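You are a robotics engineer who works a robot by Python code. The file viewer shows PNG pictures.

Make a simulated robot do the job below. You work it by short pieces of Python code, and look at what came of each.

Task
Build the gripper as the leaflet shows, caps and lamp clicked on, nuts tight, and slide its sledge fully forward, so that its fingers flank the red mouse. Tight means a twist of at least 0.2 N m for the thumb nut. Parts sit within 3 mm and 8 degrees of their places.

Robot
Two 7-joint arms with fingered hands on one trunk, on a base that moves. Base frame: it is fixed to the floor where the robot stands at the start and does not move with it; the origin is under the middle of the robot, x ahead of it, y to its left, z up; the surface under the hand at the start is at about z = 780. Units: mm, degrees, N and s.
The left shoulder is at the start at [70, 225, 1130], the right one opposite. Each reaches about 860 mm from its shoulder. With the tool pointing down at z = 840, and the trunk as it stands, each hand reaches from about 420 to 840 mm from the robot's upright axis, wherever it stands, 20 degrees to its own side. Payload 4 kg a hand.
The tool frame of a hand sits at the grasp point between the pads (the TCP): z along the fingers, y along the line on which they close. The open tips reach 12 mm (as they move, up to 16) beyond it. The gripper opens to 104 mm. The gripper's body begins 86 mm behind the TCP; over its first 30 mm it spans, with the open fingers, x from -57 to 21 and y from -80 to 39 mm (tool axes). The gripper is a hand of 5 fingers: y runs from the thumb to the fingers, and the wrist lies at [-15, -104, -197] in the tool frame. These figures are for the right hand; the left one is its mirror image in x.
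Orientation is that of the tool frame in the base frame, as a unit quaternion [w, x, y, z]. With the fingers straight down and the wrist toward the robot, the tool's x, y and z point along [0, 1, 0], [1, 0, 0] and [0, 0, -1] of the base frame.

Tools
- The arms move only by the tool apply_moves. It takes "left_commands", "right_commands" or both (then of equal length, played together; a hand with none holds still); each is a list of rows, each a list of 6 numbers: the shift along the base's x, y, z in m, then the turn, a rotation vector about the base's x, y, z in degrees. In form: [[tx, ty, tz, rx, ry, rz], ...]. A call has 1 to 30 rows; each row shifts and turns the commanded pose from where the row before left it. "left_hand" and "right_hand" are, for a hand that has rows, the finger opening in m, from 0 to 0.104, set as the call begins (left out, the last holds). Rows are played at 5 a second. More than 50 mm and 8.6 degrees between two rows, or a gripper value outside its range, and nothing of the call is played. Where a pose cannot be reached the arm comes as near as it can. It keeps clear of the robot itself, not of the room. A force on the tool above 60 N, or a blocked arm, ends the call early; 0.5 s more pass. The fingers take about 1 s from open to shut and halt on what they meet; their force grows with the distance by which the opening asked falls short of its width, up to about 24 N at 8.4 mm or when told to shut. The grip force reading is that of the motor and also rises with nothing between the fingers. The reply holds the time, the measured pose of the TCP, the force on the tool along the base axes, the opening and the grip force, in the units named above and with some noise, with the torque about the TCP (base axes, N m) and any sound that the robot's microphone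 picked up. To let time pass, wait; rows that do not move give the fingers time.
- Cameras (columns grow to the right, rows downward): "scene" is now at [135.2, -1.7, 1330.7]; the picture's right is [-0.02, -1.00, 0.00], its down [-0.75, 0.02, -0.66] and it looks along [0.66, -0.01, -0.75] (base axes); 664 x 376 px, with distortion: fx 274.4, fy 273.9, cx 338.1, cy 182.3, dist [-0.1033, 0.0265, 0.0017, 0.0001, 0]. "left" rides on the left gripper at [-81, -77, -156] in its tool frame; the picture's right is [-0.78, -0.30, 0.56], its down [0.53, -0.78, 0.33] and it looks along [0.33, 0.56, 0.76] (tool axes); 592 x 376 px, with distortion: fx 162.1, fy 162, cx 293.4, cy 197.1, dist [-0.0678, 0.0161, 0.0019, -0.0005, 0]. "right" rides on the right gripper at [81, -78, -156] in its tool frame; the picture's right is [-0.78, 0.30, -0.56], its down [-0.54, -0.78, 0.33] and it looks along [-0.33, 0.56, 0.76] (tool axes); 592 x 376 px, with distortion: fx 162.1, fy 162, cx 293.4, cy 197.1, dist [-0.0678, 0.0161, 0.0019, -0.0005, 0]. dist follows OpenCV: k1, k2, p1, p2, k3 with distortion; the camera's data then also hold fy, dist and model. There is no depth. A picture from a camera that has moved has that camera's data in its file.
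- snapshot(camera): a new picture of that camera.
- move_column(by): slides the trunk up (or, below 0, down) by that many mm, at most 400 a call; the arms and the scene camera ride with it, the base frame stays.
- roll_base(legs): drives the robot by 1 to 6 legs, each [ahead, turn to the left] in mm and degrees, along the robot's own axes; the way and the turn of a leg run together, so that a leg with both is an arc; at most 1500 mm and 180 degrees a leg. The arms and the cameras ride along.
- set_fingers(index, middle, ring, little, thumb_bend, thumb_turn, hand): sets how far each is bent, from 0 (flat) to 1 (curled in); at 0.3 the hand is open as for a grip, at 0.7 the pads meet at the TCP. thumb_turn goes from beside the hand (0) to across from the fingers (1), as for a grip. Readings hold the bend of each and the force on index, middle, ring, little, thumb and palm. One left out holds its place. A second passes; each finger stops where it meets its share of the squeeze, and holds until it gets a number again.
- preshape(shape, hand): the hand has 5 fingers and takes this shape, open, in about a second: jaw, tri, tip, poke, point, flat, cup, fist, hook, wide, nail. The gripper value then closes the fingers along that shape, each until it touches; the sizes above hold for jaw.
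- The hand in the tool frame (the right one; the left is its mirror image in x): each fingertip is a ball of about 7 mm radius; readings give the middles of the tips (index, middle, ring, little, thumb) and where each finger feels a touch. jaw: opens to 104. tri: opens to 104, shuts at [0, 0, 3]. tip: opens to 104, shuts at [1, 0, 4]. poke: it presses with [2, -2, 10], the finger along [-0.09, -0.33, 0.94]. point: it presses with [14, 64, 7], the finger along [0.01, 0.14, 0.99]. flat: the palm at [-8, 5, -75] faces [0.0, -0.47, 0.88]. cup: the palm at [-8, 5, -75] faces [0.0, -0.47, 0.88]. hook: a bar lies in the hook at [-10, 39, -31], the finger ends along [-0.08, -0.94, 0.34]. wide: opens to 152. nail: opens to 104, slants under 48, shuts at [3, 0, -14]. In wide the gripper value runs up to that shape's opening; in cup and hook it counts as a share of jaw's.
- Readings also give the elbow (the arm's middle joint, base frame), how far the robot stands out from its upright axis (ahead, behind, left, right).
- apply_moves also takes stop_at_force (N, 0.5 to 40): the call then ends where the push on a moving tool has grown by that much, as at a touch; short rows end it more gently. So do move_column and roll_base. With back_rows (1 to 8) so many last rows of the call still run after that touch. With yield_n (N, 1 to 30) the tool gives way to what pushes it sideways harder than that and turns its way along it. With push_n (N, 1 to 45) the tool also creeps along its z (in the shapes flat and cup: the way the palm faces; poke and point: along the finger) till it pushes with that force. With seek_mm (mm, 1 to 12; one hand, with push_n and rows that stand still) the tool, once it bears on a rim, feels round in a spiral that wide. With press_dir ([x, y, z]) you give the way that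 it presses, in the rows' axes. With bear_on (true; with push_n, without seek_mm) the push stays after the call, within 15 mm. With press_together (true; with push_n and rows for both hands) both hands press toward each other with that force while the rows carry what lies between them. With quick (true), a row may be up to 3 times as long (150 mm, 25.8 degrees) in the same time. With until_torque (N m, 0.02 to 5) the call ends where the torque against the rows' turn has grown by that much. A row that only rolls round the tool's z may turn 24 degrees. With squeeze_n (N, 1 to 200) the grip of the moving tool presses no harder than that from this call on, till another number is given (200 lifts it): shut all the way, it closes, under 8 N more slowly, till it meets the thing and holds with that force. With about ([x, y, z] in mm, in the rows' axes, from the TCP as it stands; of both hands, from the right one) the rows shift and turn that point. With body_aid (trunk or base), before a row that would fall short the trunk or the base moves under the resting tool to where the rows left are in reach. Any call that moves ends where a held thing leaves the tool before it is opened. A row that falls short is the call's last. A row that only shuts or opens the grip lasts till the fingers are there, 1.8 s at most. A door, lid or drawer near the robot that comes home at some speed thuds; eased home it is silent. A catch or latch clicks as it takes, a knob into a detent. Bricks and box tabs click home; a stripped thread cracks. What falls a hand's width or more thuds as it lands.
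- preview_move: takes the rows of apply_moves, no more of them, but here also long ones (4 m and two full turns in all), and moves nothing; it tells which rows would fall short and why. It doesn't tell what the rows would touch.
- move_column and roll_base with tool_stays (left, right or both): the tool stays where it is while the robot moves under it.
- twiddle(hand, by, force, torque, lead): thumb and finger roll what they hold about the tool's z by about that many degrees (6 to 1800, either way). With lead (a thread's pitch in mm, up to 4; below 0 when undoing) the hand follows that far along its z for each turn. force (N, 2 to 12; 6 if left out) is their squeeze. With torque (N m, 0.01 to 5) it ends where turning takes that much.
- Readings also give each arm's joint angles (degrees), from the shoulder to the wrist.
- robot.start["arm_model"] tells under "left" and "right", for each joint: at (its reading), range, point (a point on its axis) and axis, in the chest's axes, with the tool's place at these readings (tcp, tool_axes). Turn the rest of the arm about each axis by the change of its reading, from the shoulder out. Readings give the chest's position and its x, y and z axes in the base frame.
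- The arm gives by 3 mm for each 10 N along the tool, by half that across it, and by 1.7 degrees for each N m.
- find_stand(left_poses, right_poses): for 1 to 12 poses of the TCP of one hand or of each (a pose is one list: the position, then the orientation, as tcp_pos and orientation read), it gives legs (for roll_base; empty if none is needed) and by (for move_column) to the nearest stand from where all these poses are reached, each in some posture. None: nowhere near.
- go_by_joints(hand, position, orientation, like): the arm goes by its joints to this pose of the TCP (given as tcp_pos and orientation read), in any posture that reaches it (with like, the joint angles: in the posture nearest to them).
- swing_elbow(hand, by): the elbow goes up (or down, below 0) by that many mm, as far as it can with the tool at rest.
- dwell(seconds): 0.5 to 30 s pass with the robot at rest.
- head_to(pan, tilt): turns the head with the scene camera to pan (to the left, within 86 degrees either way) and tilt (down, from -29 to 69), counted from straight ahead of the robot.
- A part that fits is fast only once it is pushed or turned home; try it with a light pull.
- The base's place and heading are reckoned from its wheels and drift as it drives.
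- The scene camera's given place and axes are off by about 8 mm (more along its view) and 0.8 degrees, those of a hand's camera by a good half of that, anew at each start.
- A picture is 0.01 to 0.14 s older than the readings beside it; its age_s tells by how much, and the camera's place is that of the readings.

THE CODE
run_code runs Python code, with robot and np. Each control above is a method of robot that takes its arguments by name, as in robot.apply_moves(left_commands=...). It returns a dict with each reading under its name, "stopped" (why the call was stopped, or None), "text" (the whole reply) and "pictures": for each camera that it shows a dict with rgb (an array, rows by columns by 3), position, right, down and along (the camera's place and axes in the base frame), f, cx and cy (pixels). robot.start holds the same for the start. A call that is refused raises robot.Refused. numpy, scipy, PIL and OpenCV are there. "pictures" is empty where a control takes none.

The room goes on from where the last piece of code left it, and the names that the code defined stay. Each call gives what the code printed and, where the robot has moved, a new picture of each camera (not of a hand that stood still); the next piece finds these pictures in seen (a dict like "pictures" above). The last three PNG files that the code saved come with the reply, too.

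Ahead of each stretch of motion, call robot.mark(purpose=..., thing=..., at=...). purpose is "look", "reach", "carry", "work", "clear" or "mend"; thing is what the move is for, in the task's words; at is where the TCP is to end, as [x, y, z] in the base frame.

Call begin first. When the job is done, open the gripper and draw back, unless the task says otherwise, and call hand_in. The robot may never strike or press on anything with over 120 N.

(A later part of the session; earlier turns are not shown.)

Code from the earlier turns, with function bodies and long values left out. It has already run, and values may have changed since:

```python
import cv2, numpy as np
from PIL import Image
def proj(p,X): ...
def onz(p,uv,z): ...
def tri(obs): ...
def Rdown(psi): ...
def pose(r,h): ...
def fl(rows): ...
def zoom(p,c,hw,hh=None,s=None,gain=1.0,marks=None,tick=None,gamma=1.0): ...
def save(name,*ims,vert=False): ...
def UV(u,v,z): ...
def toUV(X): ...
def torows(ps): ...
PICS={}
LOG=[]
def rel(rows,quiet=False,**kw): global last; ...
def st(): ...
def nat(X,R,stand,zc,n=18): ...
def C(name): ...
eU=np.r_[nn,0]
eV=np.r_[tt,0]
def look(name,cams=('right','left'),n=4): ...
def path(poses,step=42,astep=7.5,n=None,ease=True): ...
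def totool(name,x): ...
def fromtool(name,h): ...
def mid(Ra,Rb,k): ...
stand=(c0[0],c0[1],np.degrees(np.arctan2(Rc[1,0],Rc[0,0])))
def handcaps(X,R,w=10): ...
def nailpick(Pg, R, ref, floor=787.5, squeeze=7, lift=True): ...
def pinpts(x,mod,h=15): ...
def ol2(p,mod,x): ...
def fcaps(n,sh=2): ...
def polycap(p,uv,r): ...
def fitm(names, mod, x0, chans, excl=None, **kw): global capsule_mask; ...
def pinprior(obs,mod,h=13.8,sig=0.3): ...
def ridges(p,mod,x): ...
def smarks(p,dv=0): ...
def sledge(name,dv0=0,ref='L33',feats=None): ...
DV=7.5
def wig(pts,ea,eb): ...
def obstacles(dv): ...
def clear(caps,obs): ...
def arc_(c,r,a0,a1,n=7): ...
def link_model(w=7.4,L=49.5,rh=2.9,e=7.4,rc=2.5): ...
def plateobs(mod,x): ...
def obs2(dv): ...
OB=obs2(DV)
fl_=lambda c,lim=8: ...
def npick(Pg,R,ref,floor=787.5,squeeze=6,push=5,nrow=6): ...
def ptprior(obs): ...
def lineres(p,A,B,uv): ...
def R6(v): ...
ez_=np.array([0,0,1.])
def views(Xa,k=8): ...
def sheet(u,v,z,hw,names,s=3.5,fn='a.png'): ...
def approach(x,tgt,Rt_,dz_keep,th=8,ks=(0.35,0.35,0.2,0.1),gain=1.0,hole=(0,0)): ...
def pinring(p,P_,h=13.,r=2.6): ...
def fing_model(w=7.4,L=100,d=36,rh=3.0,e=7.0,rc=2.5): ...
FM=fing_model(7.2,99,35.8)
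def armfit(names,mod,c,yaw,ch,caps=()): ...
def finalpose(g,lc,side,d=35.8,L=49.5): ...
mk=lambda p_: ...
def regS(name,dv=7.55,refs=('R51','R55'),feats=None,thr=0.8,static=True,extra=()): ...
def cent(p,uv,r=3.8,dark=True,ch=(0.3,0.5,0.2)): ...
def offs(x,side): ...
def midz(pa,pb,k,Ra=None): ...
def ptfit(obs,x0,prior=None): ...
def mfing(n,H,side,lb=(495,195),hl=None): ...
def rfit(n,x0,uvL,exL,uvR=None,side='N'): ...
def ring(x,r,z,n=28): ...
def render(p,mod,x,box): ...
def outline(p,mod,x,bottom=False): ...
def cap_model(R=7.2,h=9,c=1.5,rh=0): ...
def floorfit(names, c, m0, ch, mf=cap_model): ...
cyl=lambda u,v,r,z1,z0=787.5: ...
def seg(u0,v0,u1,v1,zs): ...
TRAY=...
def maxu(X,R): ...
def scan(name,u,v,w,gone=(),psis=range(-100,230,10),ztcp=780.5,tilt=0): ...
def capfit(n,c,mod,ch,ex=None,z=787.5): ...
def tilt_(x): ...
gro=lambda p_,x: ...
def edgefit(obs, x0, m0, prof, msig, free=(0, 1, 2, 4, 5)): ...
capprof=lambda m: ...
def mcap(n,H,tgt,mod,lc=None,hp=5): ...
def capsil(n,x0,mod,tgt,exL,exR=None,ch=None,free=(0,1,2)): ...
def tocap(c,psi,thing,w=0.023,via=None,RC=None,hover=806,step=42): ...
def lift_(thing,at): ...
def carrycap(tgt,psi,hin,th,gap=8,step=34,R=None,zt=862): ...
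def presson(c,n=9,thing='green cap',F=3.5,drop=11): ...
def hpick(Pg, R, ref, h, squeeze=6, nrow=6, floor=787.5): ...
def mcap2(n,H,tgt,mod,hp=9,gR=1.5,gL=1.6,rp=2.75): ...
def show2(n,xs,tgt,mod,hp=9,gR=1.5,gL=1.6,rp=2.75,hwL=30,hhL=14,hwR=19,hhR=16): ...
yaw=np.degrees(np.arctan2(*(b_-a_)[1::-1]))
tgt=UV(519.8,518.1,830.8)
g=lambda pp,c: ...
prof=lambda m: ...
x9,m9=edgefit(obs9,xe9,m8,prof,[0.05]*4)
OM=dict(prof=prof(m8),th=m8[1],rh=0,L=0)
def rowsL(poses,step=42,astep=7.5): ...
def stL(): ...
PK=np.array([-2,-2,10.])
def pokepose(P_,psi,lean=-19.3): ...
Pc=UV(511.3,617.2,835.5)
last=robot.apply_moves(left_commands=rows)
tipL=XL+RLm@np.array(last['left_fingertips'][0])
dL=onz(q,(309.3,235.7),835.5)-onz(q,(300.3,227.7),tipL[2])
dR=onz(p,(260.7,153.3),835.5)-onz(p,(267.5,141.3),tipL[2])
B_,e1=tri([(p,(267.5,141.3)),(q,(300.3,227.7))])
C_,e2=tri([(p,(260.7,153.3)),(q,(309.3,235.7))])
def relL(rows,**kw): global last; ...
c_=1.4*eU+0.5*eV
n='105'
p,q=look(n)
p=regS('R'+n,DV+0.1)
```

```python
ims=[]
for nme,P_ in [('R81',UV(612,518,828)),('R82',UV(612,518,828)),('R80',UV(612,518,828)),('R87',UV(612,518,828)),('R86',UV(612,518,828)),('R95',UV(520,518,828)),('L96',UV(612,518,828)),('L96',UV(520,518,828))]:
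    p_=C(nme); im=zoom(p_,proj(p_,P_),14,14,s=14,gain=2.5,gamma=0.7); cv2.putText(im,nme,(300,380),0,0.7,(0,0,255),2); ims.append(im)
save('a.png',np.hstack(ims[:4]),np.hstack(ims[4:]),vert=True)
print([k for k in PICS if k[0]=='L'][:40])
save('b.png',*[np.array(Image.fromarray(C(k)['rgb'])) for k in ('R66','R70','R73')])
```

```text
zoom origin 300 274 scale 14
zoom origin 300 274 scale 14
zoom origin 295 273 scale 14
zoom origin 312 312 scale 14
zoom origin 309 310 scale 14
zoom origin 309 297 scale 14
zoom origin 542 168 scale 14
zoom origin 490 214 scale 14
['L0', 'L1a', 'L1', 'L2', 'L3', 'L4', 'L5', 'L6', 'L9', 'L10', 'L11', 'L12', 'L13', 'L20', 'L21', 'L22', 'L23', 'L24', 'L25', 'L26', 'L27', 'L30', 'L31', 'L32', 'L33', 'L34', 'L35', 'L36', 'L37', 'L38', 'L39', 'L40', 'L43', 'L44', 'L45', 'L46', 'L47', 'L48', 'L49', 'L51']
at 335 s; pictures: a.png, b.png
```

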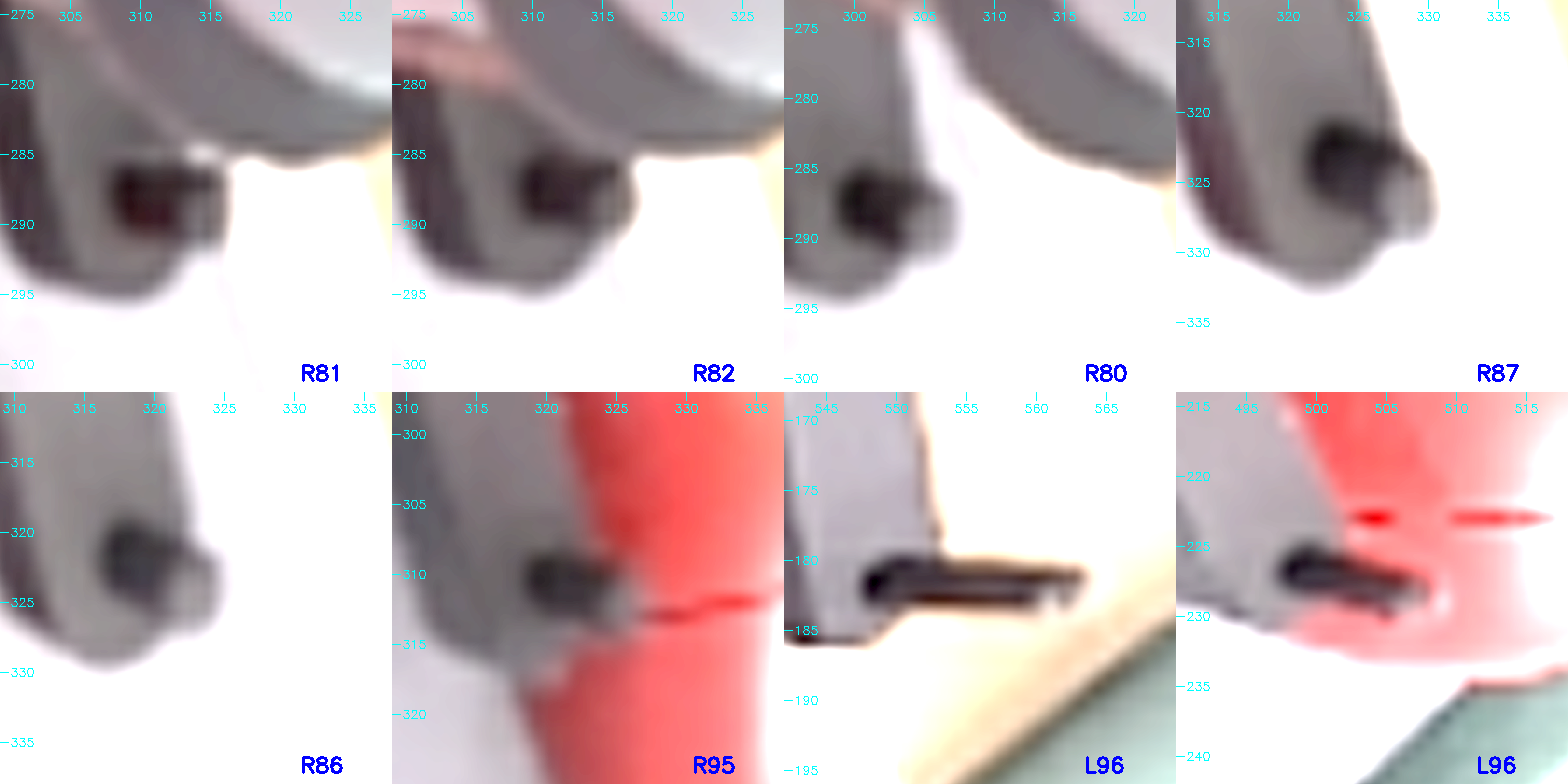

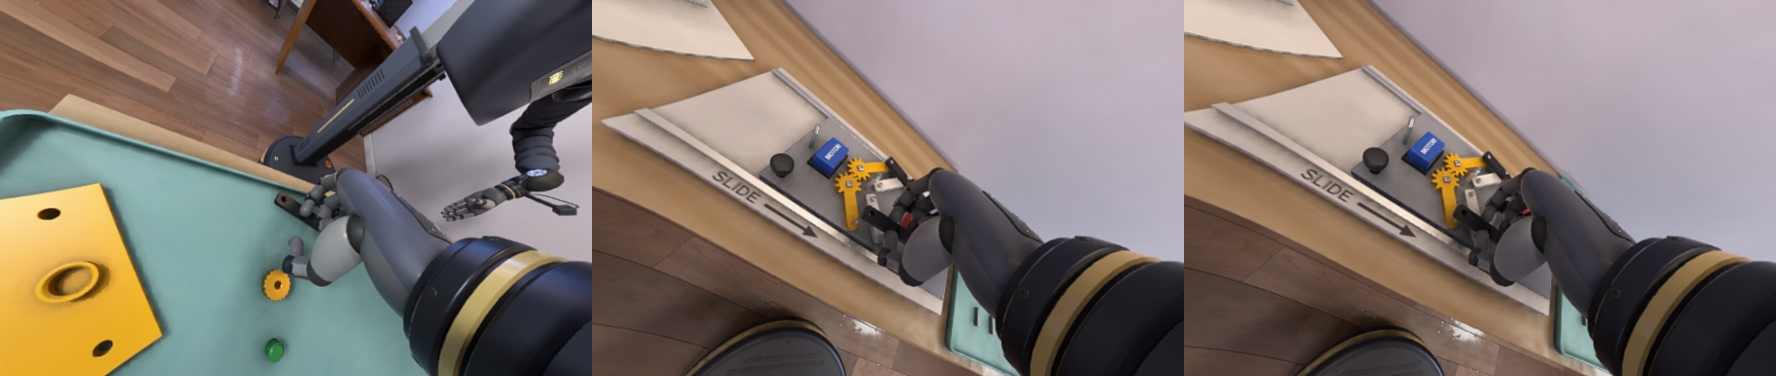

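```python
pts=[(-0.7,0),(-1.3,0),(-0.9,-0.9),(0,-1.3),(0.9,-0.9),(1.3,0),(0.9,0.7),(0,0.9),(-0.5,0.3),(-0.2,-0.3)]
rel(wig(pts,eU,eV)+[[0]*6]*2,push_n=5,press_dir=[0,0,-1],squeeze_n=9,right_hand=0.0)
print('L F',last['left_contact_force'],last['left_tcp_pos'])
n='106'; p,q=look(n); p=regS('R'+n,DV+0.1)
save('b.png',zoom(q,proj(q,tgt),20,18,gain=1.5,gamma=0.8),zoom(p,proj(p,tgt),20,18,gain=1.5,gamma=0.8))
```

```text
t 337.4 stop: None | X [673.6 293.9 823.3] uv [520.8 518.5] psi 25.2 z [0.06  0.094] F [0.5, -0.1, 5.1] T [0.02, 0.0, 0.0] w 13.1 g 9.2
   tips [3.4, 14.3, -13.1] [2.5, -14.7, -14.7] ff [10.0, 0.0, 0.1, 0.0, 9.4, 0.0] q [52.2, 37.7, -65.6, 120.9, 36.9, -70.8, 46.3] el [452.2, -61.1, 945.3]
   >> left_still pressing with: 10
   >> left_touch: [[-3.1, 5.2, 9.9], -, -, -, -]
   >> right_touch: [[1.6, 8.8, -9.3], -, -, -, [2.0, -10.2, -11.3]]
L F [-2.2, 1.0, 9.3] [701.7, 392.4, 839.3]
reg R106 n 8 inl 6 med 0.22 d [ 0.68  0.2  -0.76  0.   -0.   -0.03]
   err [0.79 0.69 0.12 0.05 0.25 0.09 0.48 0.19]
zoom origin 318 146 scale 17
zoom origin 277 209 scale 17
at 337 s; pictures: scene, b.png
```

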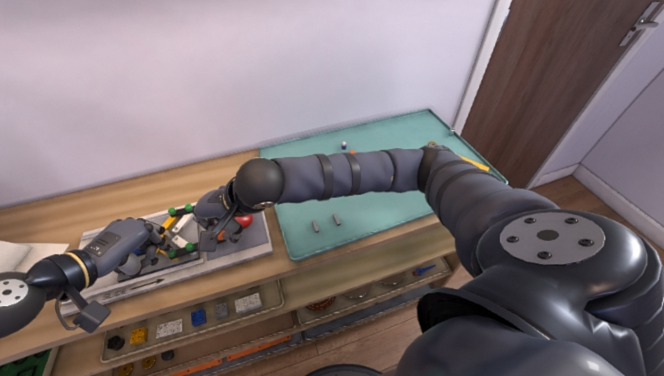

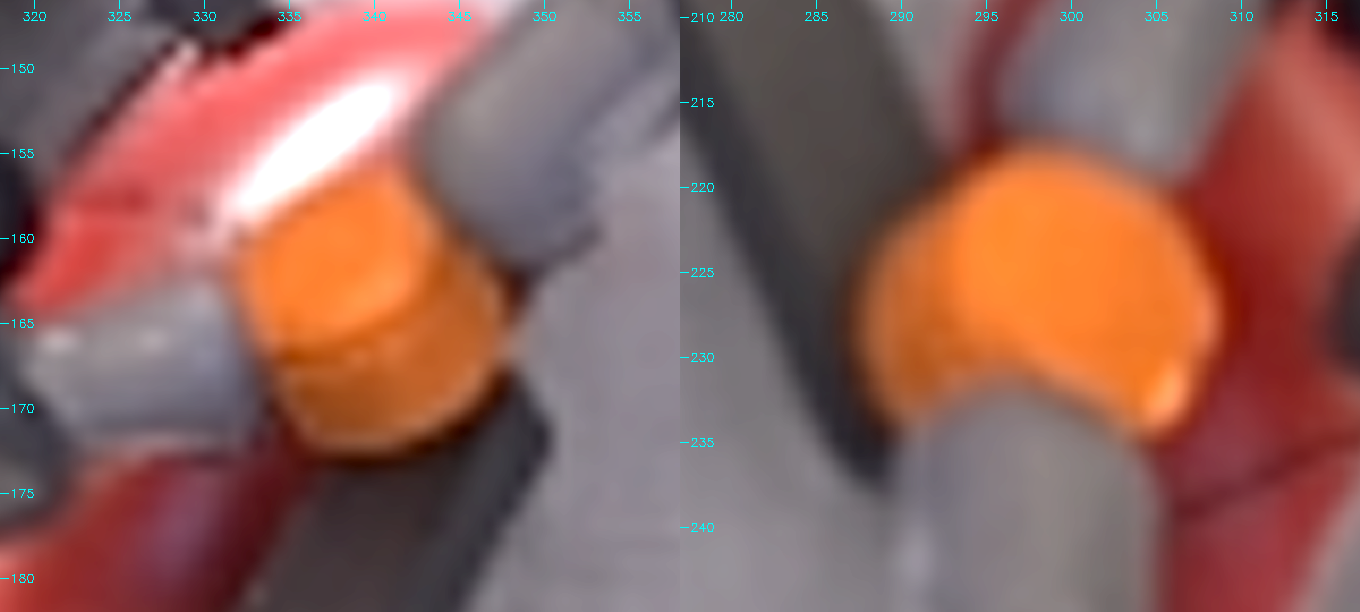

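```python
import glob; print(sorted(glob.glob('*.png')))
print([k for k in PICS if k[0]=='S'])
ims=[np.array(Image.fromarray(C(k)['rgb']).resize((592,376))) for k in ('L1','L2','L3','L4','L5','L6')]
save('a.png',np.hstack(ims[:3]),np.hstack(ims[3:]),vert=True)
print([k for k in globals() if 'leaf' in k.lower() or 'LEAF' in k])
```

```text
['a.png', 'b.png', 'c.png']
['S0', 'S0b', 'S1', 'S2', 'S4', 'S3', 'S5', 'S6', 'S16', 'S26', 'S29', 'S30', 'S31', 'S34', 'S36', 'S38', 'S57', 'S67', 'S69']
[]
at 337 s; pictures: a.png
```

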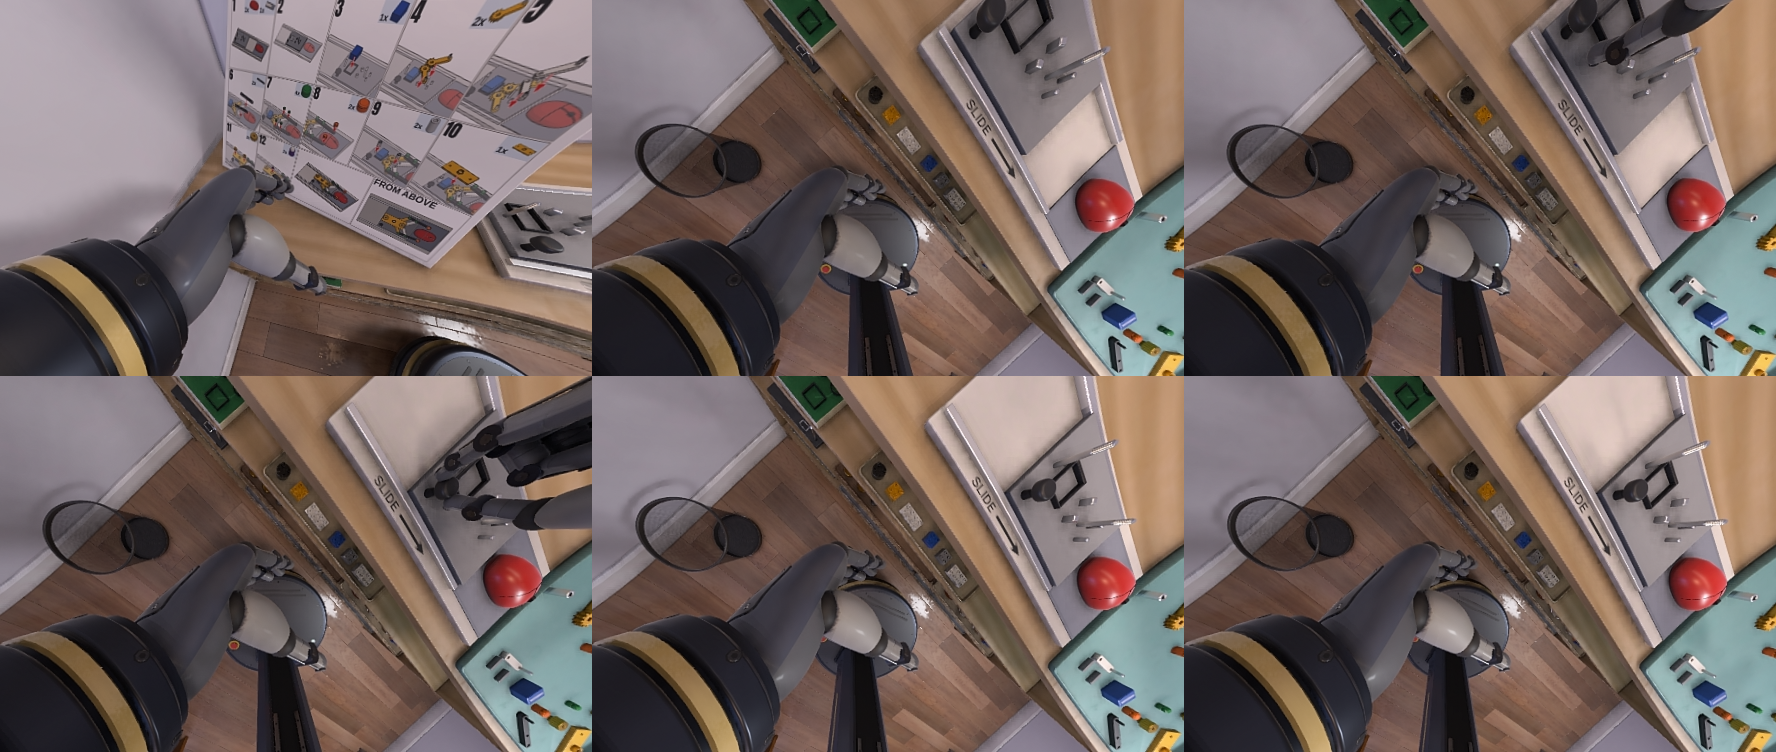

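```python
save('a.png',zoom(C('L1'),(350,140),90,60,s=9,gain=1.3))
save('b.png',zoom(C('L1a'),(296,188),296,188,s=2,gain=1.2))
```

```text
zoom origin 260 80 scale 9
zoom origin 0 0 scale 2
at 337 s; pictures: a.png, b.png
```

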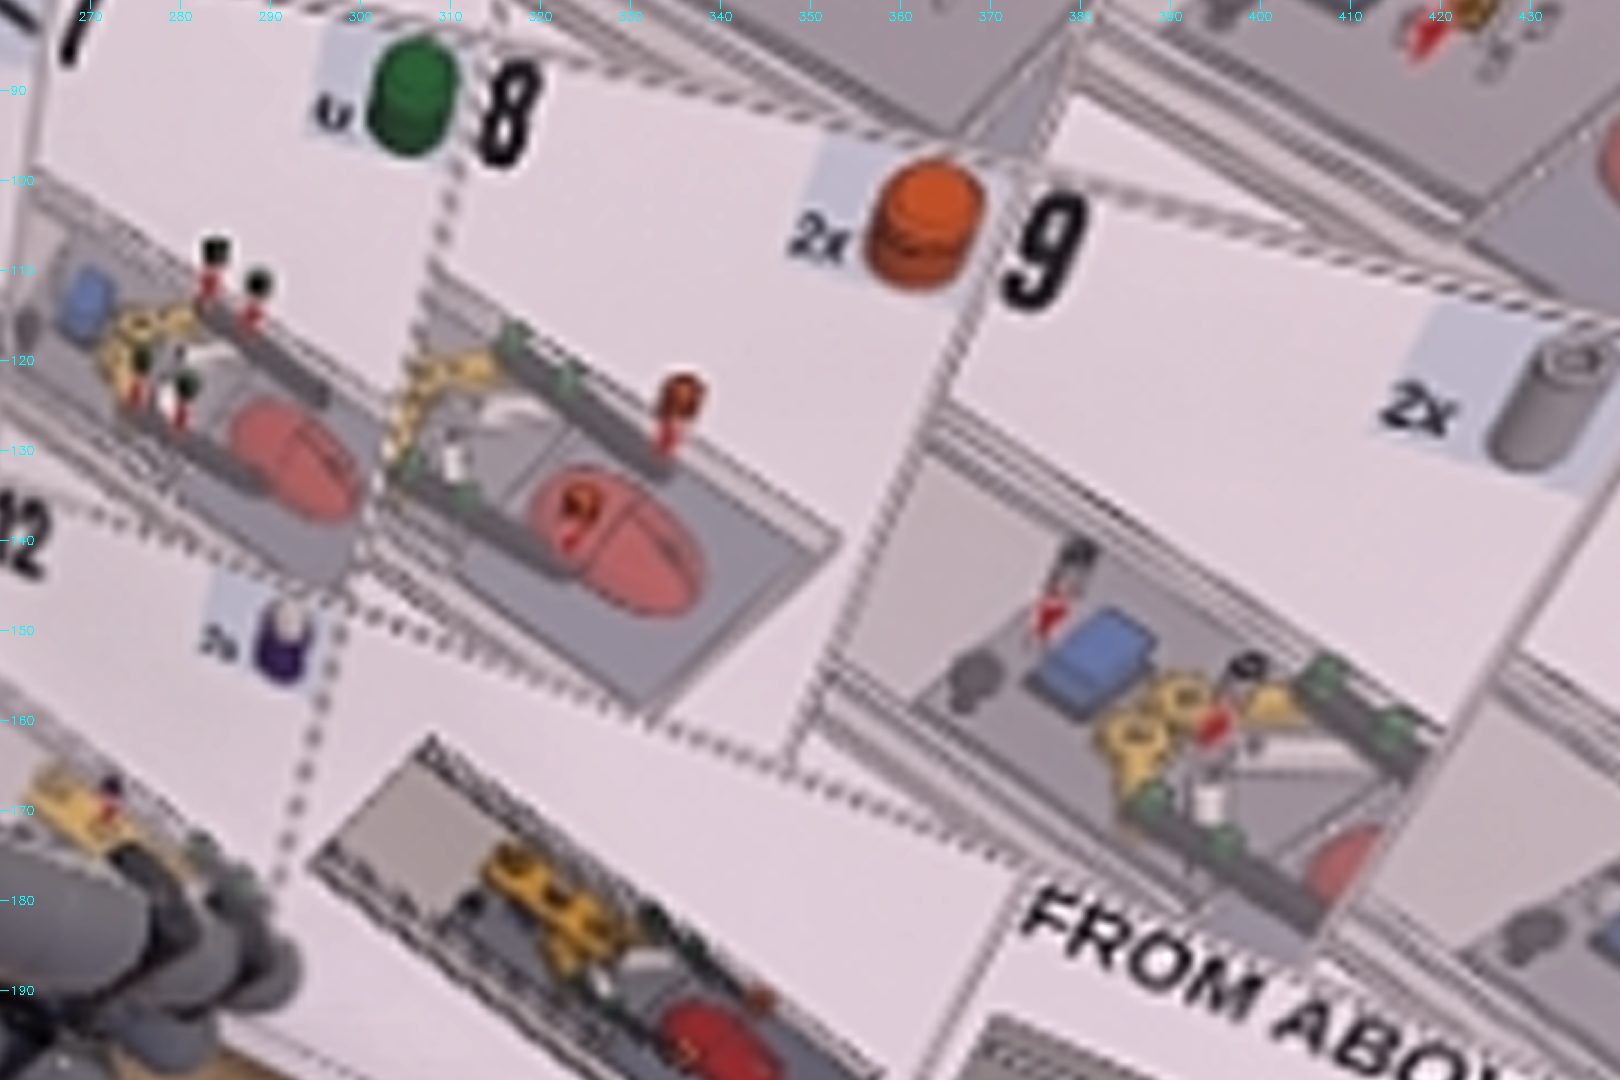

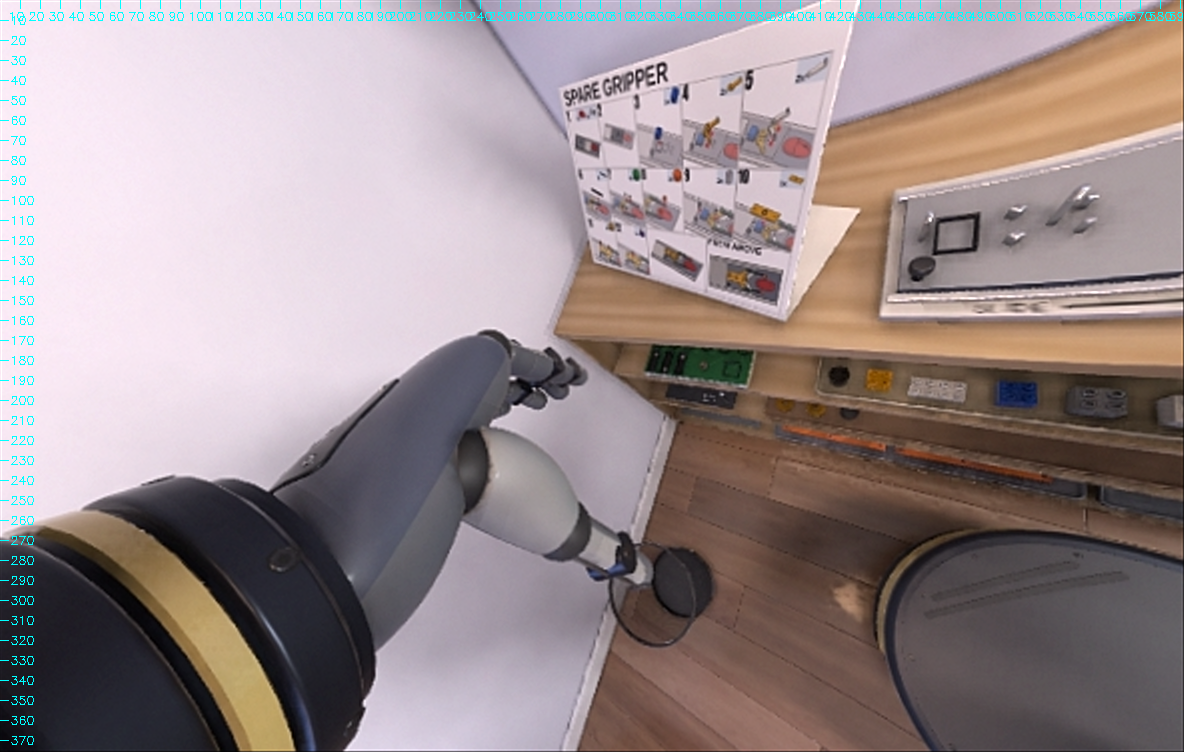

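```python
q=regS('L106',DV+0.1); p=C('R106')
x0=fromtool('R106',totool('R99',x9))
xf=np.r_[UV(510.8,617.4,823),yaw+0.5,0,0]
mk=lambda pp:outline(pp,FM,xf,True)+outline(pp,OM,x0)
save('a.png',zoom(q,(335,180),30,36,s=14,gain=1.6,gamma=0.8,marks=mk(q)),zoom(q,(335,180),30,36,s=14,gain=1.6,gamma=0.8))
save('b.png',zoom(p,(287,210),26,34,s=14,gain=1.6,gamma=0.8,marks=mk(p)),zoom(p,(287,210),26,34,s=14,gain=1.6,gamma=0.8))
```

```text
reg L106 n 4 inl 4 med 0.20 d [ 0.89 -1.45  0.94 -0.06 -0.05 -0.02]
   err [0.15 0.04 0.24 0.25]
zoom origin 305 144 scale 14
zoom origin 305 144 scale 14
zoom origin 261 176 scale 14
zoom origin 261 176 scale 14
at 337 s; pictures: a.png, b.png
```

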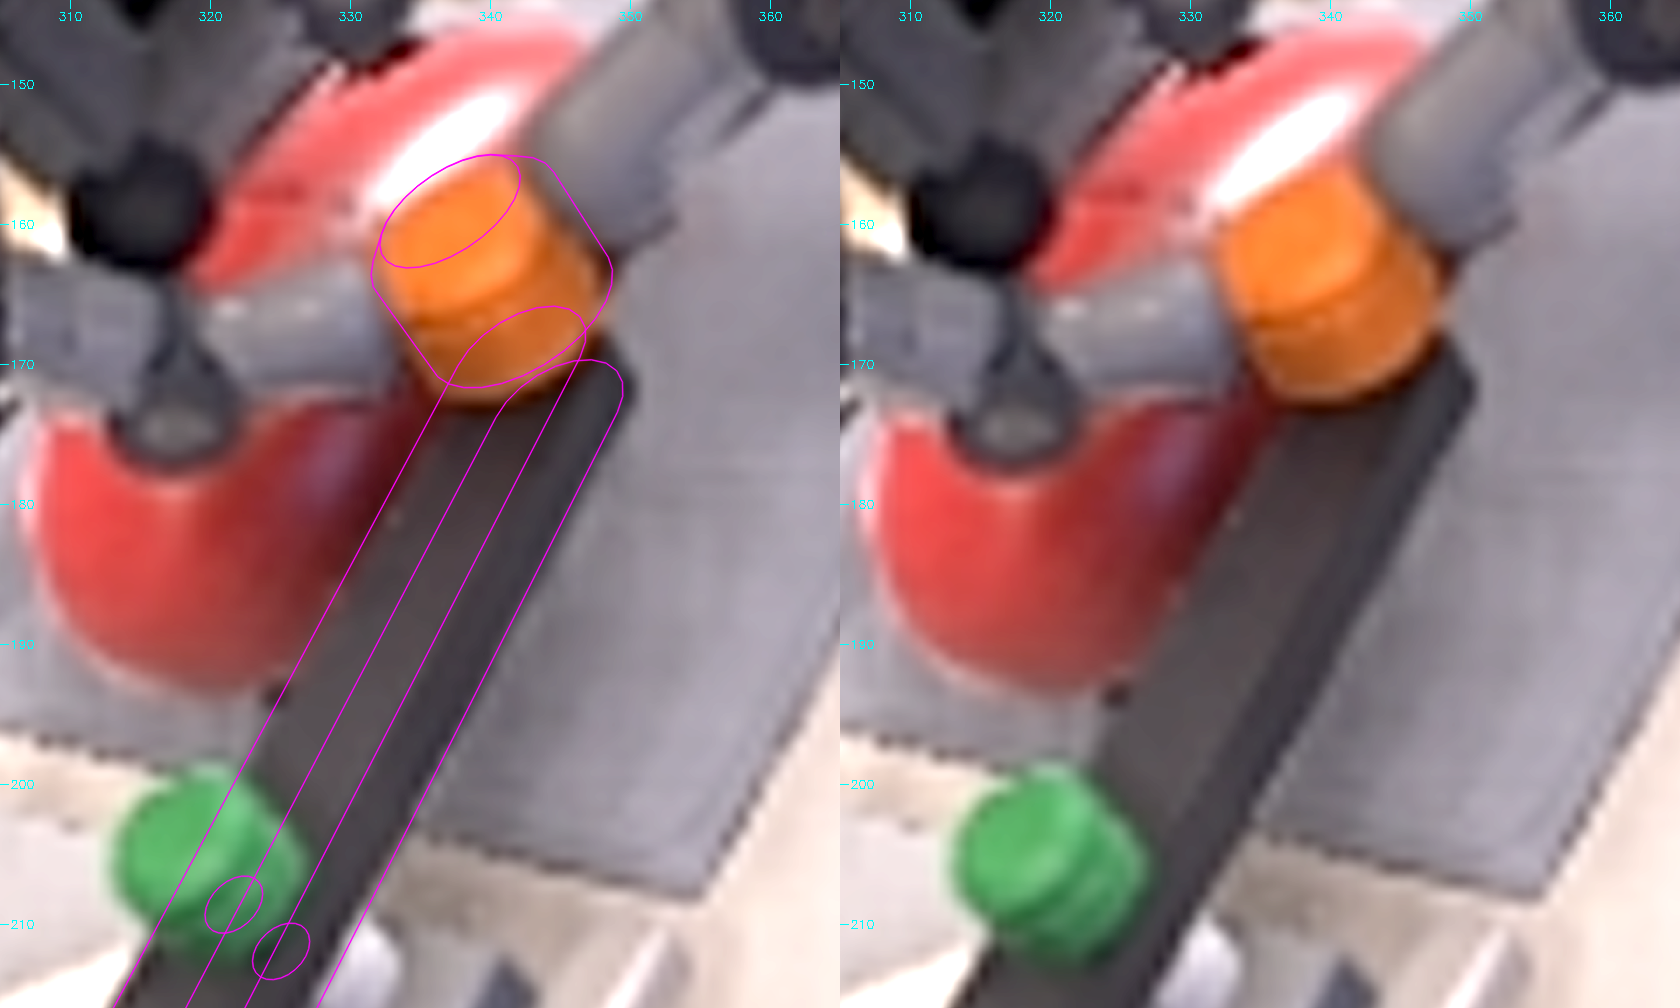

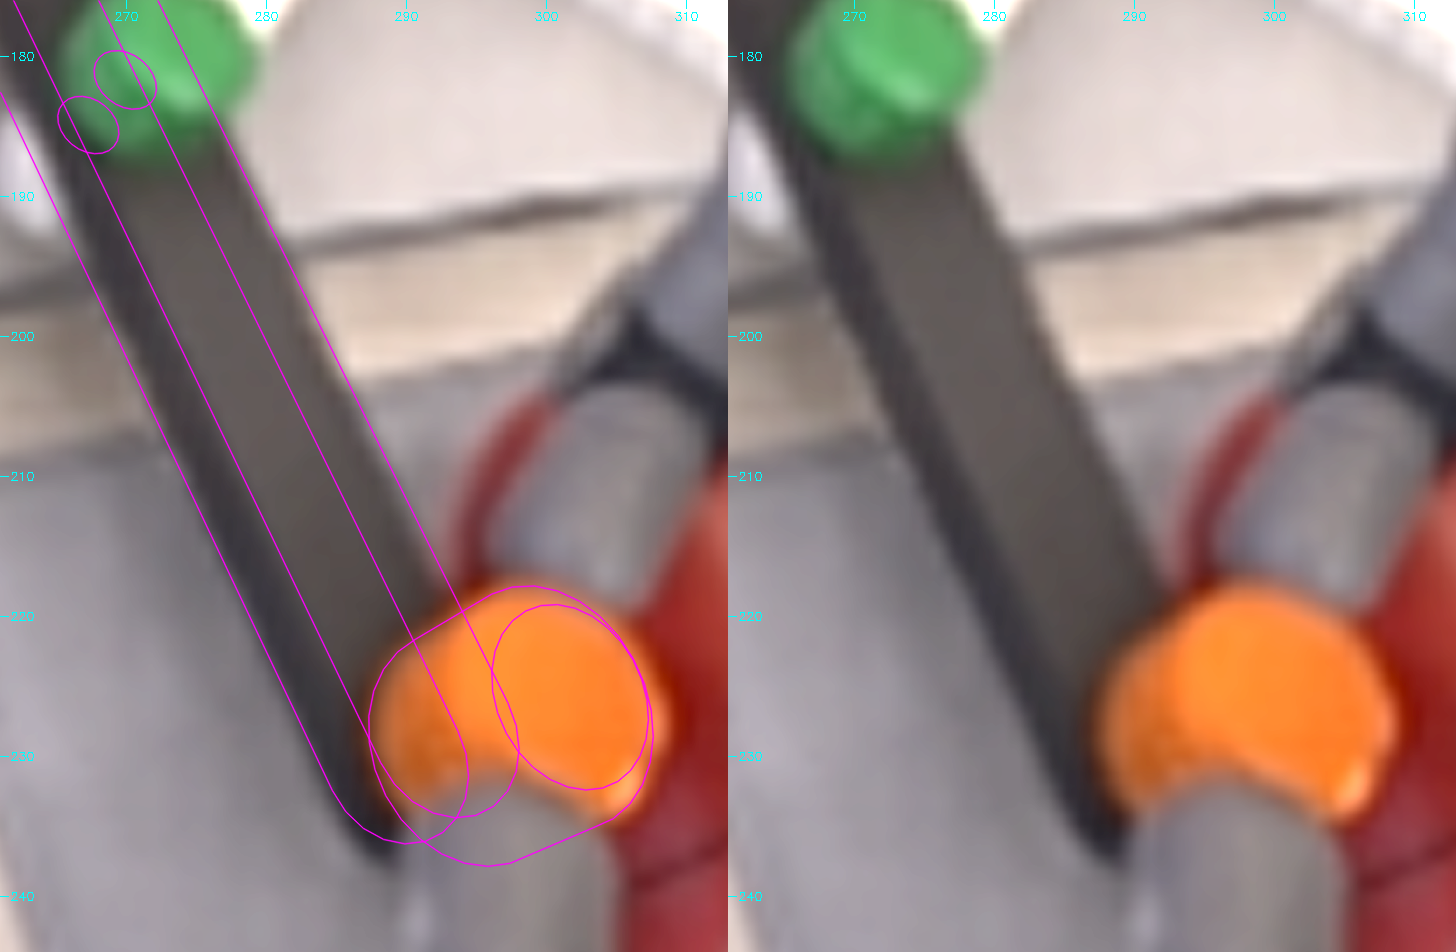

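```python
relL([[0]*6]*3,push_n=16,press_dir=[0,0,-1],bear_on=True)
rel([[0]*6]*7,push_n=8.5,press_dir=[0,0,-1],squeeze_n=12,right_hand=0.0)
print('L F',last['left_contact_force'],last['left_tcp_pos'])
n='107'; p,q=look(n); p=regS('R'+n,DV+0.1)
save('b.png',zoom(q,(338,165),20,18,gain=1.5,gamma=0.8),zoom(p,(297,227),20,18,gain=1.5,gamma=0.8))
```

```text
t 338.5 stop: None | L [703.2 392.3 840.7] uv [512.7 620.9 840.7] F [-2.8, 1.5, 15.5] T [-0.13, 0.0, 0.0] ff [14.8, 0.0, 0.0, 0.0, 0.1, 0.0] q [-66.9, 143.1, 37.5, 115.7, -31.8, -13.5, 132.3] el [549.2, 760.0, 1195.2] tips [[-2.6, 3.6, 4.3], [9.6, -3.4, -46.9], [25.2, -6.6, -55.2], [37.2, -9.0, -62.5], [-5.8, -3.3, -40.8]]
   R [673.7, 293.8, 823.3] [0.1, -0.6, 4.8]
   >> left_still pressing with: 16
   >> left_touch: [[-2.3, 5.5, 9.8], -, -, -, -]
   >> right_touch: [[2.1, 9.0, -9.8], -, -, -, [2.0, -9.8, -11.0]]
t 340.4 stop: None | X [674.4 291.9 821.1] uv [522.3 516.9] psi 25.2 z [0.06  0.094] F [1.1, -2.2, 5.8] T [0.0, 0.04, 0.05] w 13.1 g 11.9
   tips [3.5, 13.3, -14.2] [2.8, -15.6, -14.2] ff [12.4, 0.0, 0.0, 0.1, 12.3, 0.1] q [51.9, 37.7, -65.7, 120.6, 36.6, -70.4, 46.2] el [450.5, -61.5, 942.7]
   >> left_still pressing with: 16
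   >> left_touch: [[-3.6, 5.4, 9.8], -, -, -, -]
   >> right_touch: [[1.5, 8.8, -9.6], -, -, -, [1.1, -9.9, -9.7]]
L F [-3.6, 2.6, 17.0] [703.2, 392.3, 840.6]
reg R107 n 8 inl 6 med 0.22 d [ 0.46  0.28 -0.66  0.01  0.   -0.02]
   err [0.67 0.53 0.02 0.01 0.21 0.08 0.31 0.22]
zoom origin 318 147 scale 17
zoom origin 277 209 scale 17
at 340 s; pictures: scene, b.png
```

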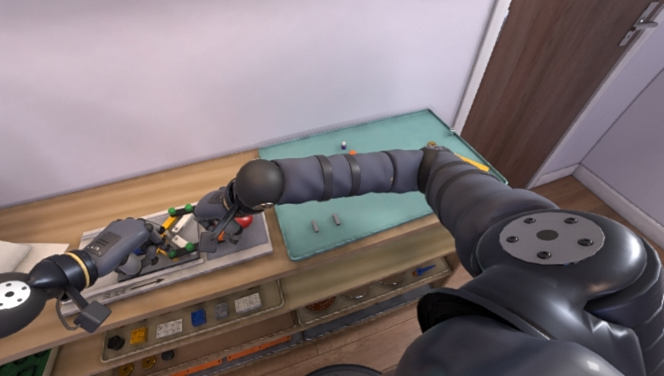

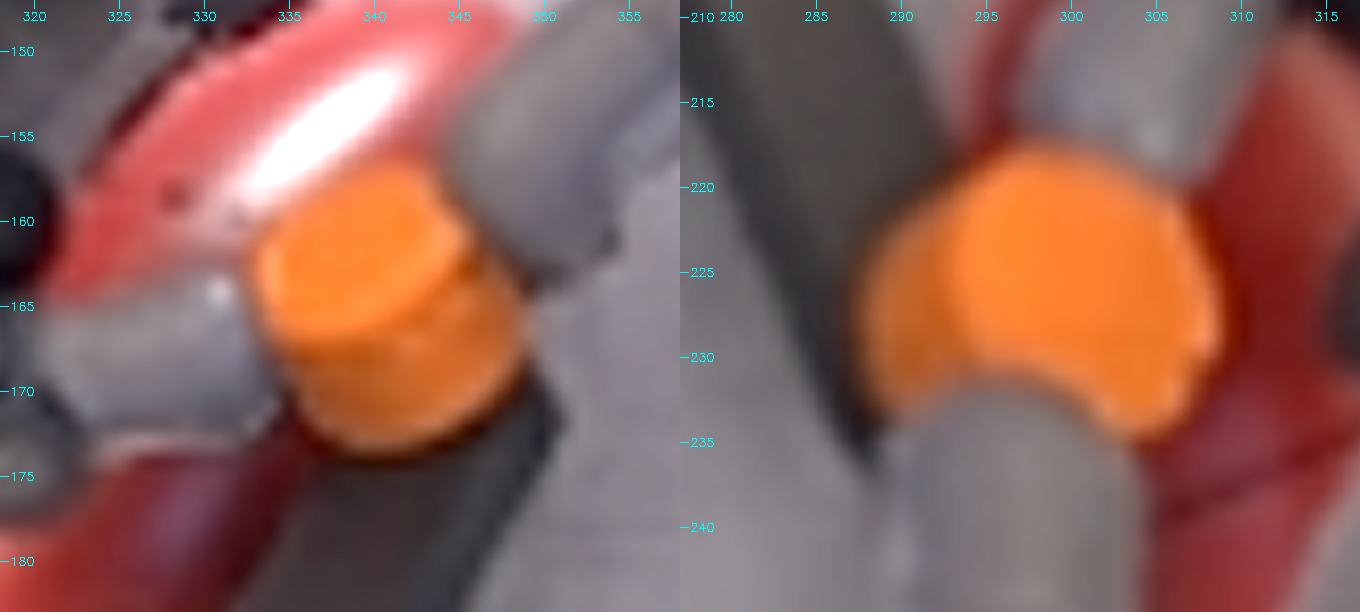

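```python
rel(wig([(0.25,-0.25),(0.5,-0.5)],eU,eV)+[[0]*6]*7,push_n=8.5,press_dir=[0,0,-1])
print('L F',last['left_contact_force'],last['left_tcp_pos'])
n='108'; p,q=look(n); p=regS('R'+n,DV+0.1)
save('b.png',zoom(q,(338,165),20,18,gain=1.5,gamma=0.8),zoom(p,(297,227),20,18,gain=1.5,gamma=0.8))
```

```text
t 342.4 stop: None | X [673.5 291.8 817. ] uv [521.5 516.5] psi 25.2 z [0.061 0.093] F [0.1, -1.5, 7.6] T [0.02, 0.04, 0.0] w 13.3 g 11.7
   tips [3.5, 13.3, -14.2] [2.8, -14.9, -15.2] ff [13.2, 0.0, 0.0, 0.1, 13.4, 0.1] q [51.6, 37.7, -65.8, 120.4, 36.3, -70.0, 46.1] el [446.5, -60.9, 940.2]
   >> left_still pressing with: 16
   >> left_touch: [[-2.8, 5.0, 9.8], -, -, -, -]
   >> right_touch: [[2.2, 9.0, -10.2], -, -, -, [1.2, -10.3, -10.4]]
   >> heard: snap
L F [-3.5, 1.8, 16.1] [703.0, 392.5, 840.6]
reg R108 n 8 inl 6 med 0.23 d [ 0.74  0.9   0.1   0.06 -0.03 -0.02]
   err [0.65 0.51 0.05 0.04 0.36 0.13 0.33 0.13]
zoom origin 318 147 scale 17
zoom origin 277 209 scale 17
at 342 s; pictures: scene, b.png
```

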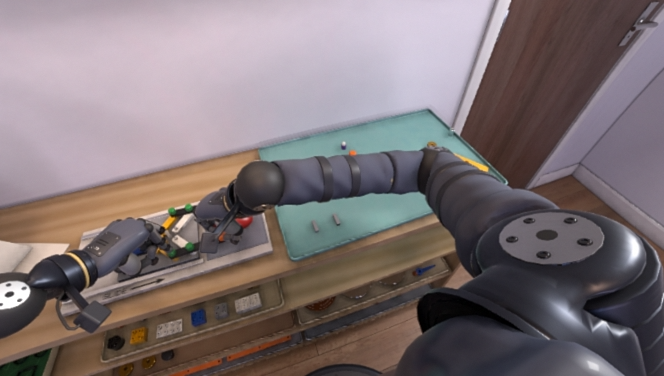

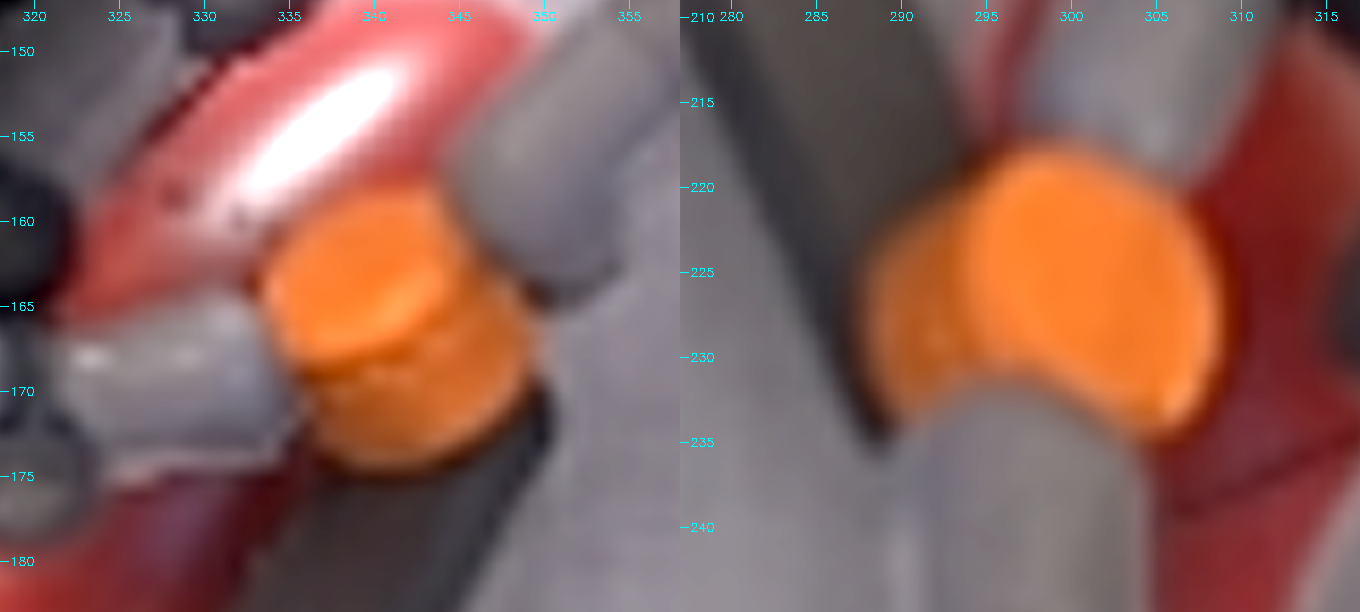

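```python
def ellpts(c,a,b,h,n=14):
    return np.array([UV(c[0]+a*np.cos(t)*np.cos(f),c[1]+b*np.sin(t)*np.cos(f),c[2]+h*np.sin(f)) for f in np.linspace(0,np.pi/2,n) for t in np.linspace(0,2*np.pi,40)])
MP=ellpts((567,499,805),33,50,30.5)
hull=lambda p_,P_:(lambda h:np.vstack([h,h[:1]]))(cv2.convexHull(proj(p_,P_).astype(np.float32))[:,0])
save('a.png',*[zoom(C(k),proj(C(k),UV(567,499,815)),50,50,s=5,gain=1.2,marks=[hull(C(k),MP)]) for k in ('L96','R87','R95')])
OB['mouse']=[(a,0.) for a in MP]
tF=UV(612,518,831)
for ps_ in (35,45,55,65):
    R_=Rdown(ps_); X_=UV(612,518,823+13.8)-R_@[2,-1.4,-18]
    print(ps_,fl_(clear(handcaps(X_,R_,28),OB),14),round(nat(X_,R_,stand,1110)))
scan('or1' if np.linalg.norm(TRAY['or1'][0][0][:2]-UV(684,160,0)[:2])<20 else 'or2',684.5,160.5,28,psis=range(15,80,10),ztcp=783)
```

```text
zoom origin 467 161 scale 5
zoom origin 239 327 scale 5
zoom origin 287 251 scale 5
35 {'mouse': (-1.5, 4)} 46
45 {'mouse': (2.7, 4)} 49
55 {'mouse': (7.5, 4)} 53
65 {'mouse': (10.9, 3)} 58
or1 psi 15 maxu 746 reach 52 61 {'lamp': (-0.1, 1)}
or1 psi 25 maxu 749 reach 57 58 {'lamp': (3.0, 8)}
or1 psi 35 maxu 751 reach 59 53 {'lamp': (3.6, 8)}
or1 psi 45 maxu 751 reach 54 47 {'lamp': (5.9, 8)}
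or1 psi 55 maxu 750 reach 48 41 {'lamp': (5.6, 10)}
or1 psi 65 maxu 747 reach 41 34 {'lamp': (4.5, 10)}
or1 psi 75 maxu 755 reach 34 27 {'lamp': (4.4, 10)}
at 342 s; pictures: a.png
```

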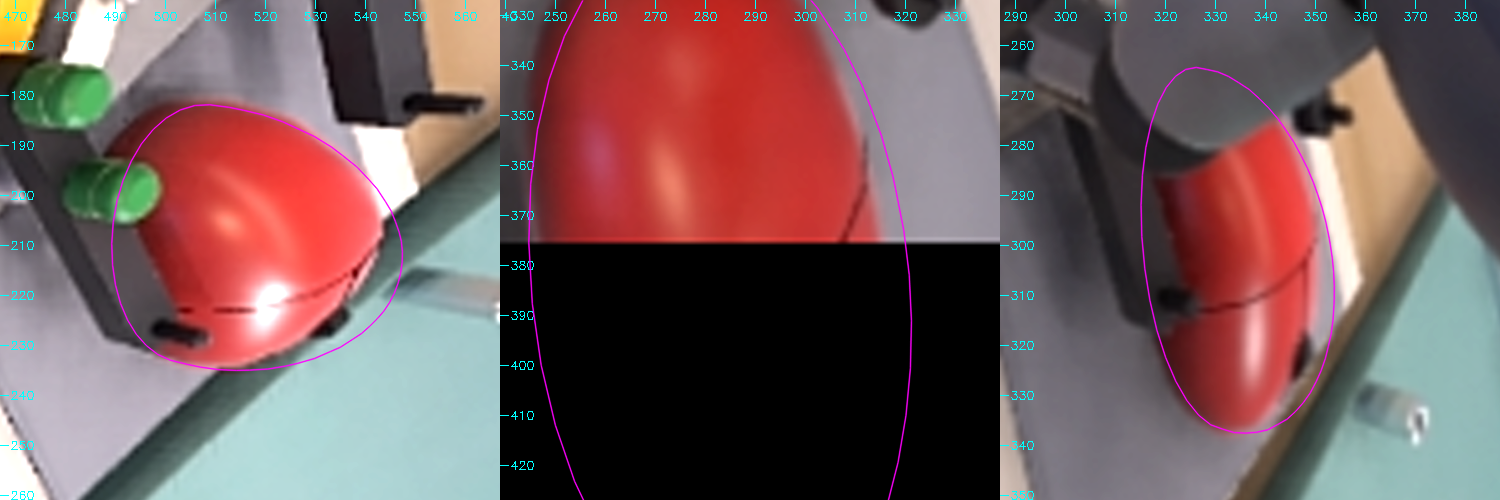

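```python
def both(rR,rL,**kw):
    global last
    N=max(len(rR),len(rL)); rR=rR+[[0.]*6]*(N-len(rR)); rL=rL+[[0.]*6]*(N-len(rL))
    last=robot.apply_moves(right_commands=fl(rR),left_commands=fl(rL),**kw); LOG.append(last); st(); stL(); return last
mm=lambda rows:[[r[0]/1000,r[1]/1000,r[2]/1000,*r[3:]] for r in rows]
robot.mark(purpose='clear',thing='orange cap',at=[float(v) for v in pose(last,'right')[0]+[0,0,5]])
both(mm([R6([0,0,2.2]),R6([0,0,0.5]),R6([0,0,0.8]),R6([0,0,1.5])]),mm([R6([0,0,0.5]),R6([0,0,1.5]),R6([0,0,3]),R6([0,0,4])]),right_hand=0.028)
c=UV(684.5,160.5,0)
way,RC=tocap(c,50,'orange cap',hover=812)
PcF=UV(620.3,617.6,834.3)
Xh,RLf=pokepose(PcF+[0,0,13],-70,-24)
XLc,RLc=pose(last,'left')
wayL=[(XLc+[0,0,14],RLc),(XLc*0.8+Xh*0.2+[0,0,30],mid(RLc,RLf,0.2)),(XLc*0.3+Xh*0.7+[0,0,28],mid(RLc,RLf,0.8)),(Xh+[0,0,9]+(XLc-Xh)*0.06,RLf),(Xh,RLf)]
psR=path([pose(last,'right')]+way); psL=path([pose(last,'left')]+wayL,n=len(psR)-1)
print([np.round(toUV(X+R@PK)).tolist() for X,R in psL])
print(robot.preview_move(right_commands=torows(psR),left_commands=torows(psL))['text'])
```

```text
t 343.7 stop: None | X [674.4 291.2 816.8] uv [522.6 516.3] psi 25.3 z [0.056 0.092] F [-0.8, 0.3, -0.2] T [0.01, 0.03, 0.02] w 28.2 g 0.1
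   tips [2.5, 22.3, -14.2] [0.9, -22.4, -15.4] ff [0.0, 0.0, 0.0, 0.0, 0.0, 0.0] q [51.6, 37.8, -65.8, 120.6, 36.4, -70.2, 46.1] el [451.2, -60.4, 943.0]
   >> left_touch: [[-2.3, 3.5, 9.3], -, -, -, -]
t 343.7 stop: None | L [702.7 392.7 840.9] uv [512.1 621.1 840.9] F [-0.9, 1.3, 3.3] T [0.03, 0.02, 0.02] ff [2.9, 0.0, 0.0, 0.0, 0.1, 0.0] q [-65.1, 144.7, 35.2, 116.0, -35.8, -14.4, 137.9] el [552.7, 751.3, 1202.5] tips [[-1.9, 3.9, 3.6], [9.6, -3.4, -46.9], [25.2, -6.6, -55.2], [37.2, -9.0, -62.5], [-5.8, -3.3, -40.8]]
   R [674.4, 291.2, 816.8] [-0.8, 0.3, -0.2]
   >> left_touch: [[-2.3, 3.5, 9.3], -, -, -, -]
rows 13 max u [584, 584, 593, 611, 630, 648, 665, 682, 698, 714, 731, 745, 750, 751]
every row is in reach
right fingertips at the last pose, as now bent (base frame): [[711.0, -81.0, 826.0], [703.0, -107.0, 861.0], [713.0, -121.0, 870.0], [722.0, -129.0, 877.0], [683.0, -115.0, 827.0]]
[[512.0, 619.0, 831.0], [512.0, 619.0, 837.0], [513.0, 619.0, 849.0], [522.0, 619.0, 858.0], [534.0, 618.0, 864.0], [545.0, 618.0, 867.0], [558.0, 618.0, 868.0], [571.0, 618.0, 870.0], [583.0, 618.0, 870.0], [595.0, 618.0, 869.0], [606.0, 618.0, 862.0], [615.0, 618.0, 854.0], [619.0, 618.0, 849.0], [620.0, 618.0, 847.0]]
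left hand would fall short: row 7, 8, 9, 10, 11, 12 (row 7: joint 1, 7 at its end (1 is at the shoulder); short by 14.0 mm and 2.0 degrees; another posture of the arm reaches the last pose; with body_aid the robot looks for a place from which the rows are in reach)
left fingertips at the last pose, as now bent (base frame): [[804.0, 347.0, 855.0], [804.0, 377.0, 898.0], [817.0, 389.0, 904.0], [827.0, 397.0, 910.0], [791.0, 369.0, 893.0]]
right fingertips at the last pose, as now bent (base frame): [[711.0, -81.0, 826.0], [703.0, -107.0, 861.0], [713.0, -121.0, 870.0], [722.0, -129.0, 877.0], [683.0, -115.0, 827.0]]
at 344 s; pictures: scene, right
```

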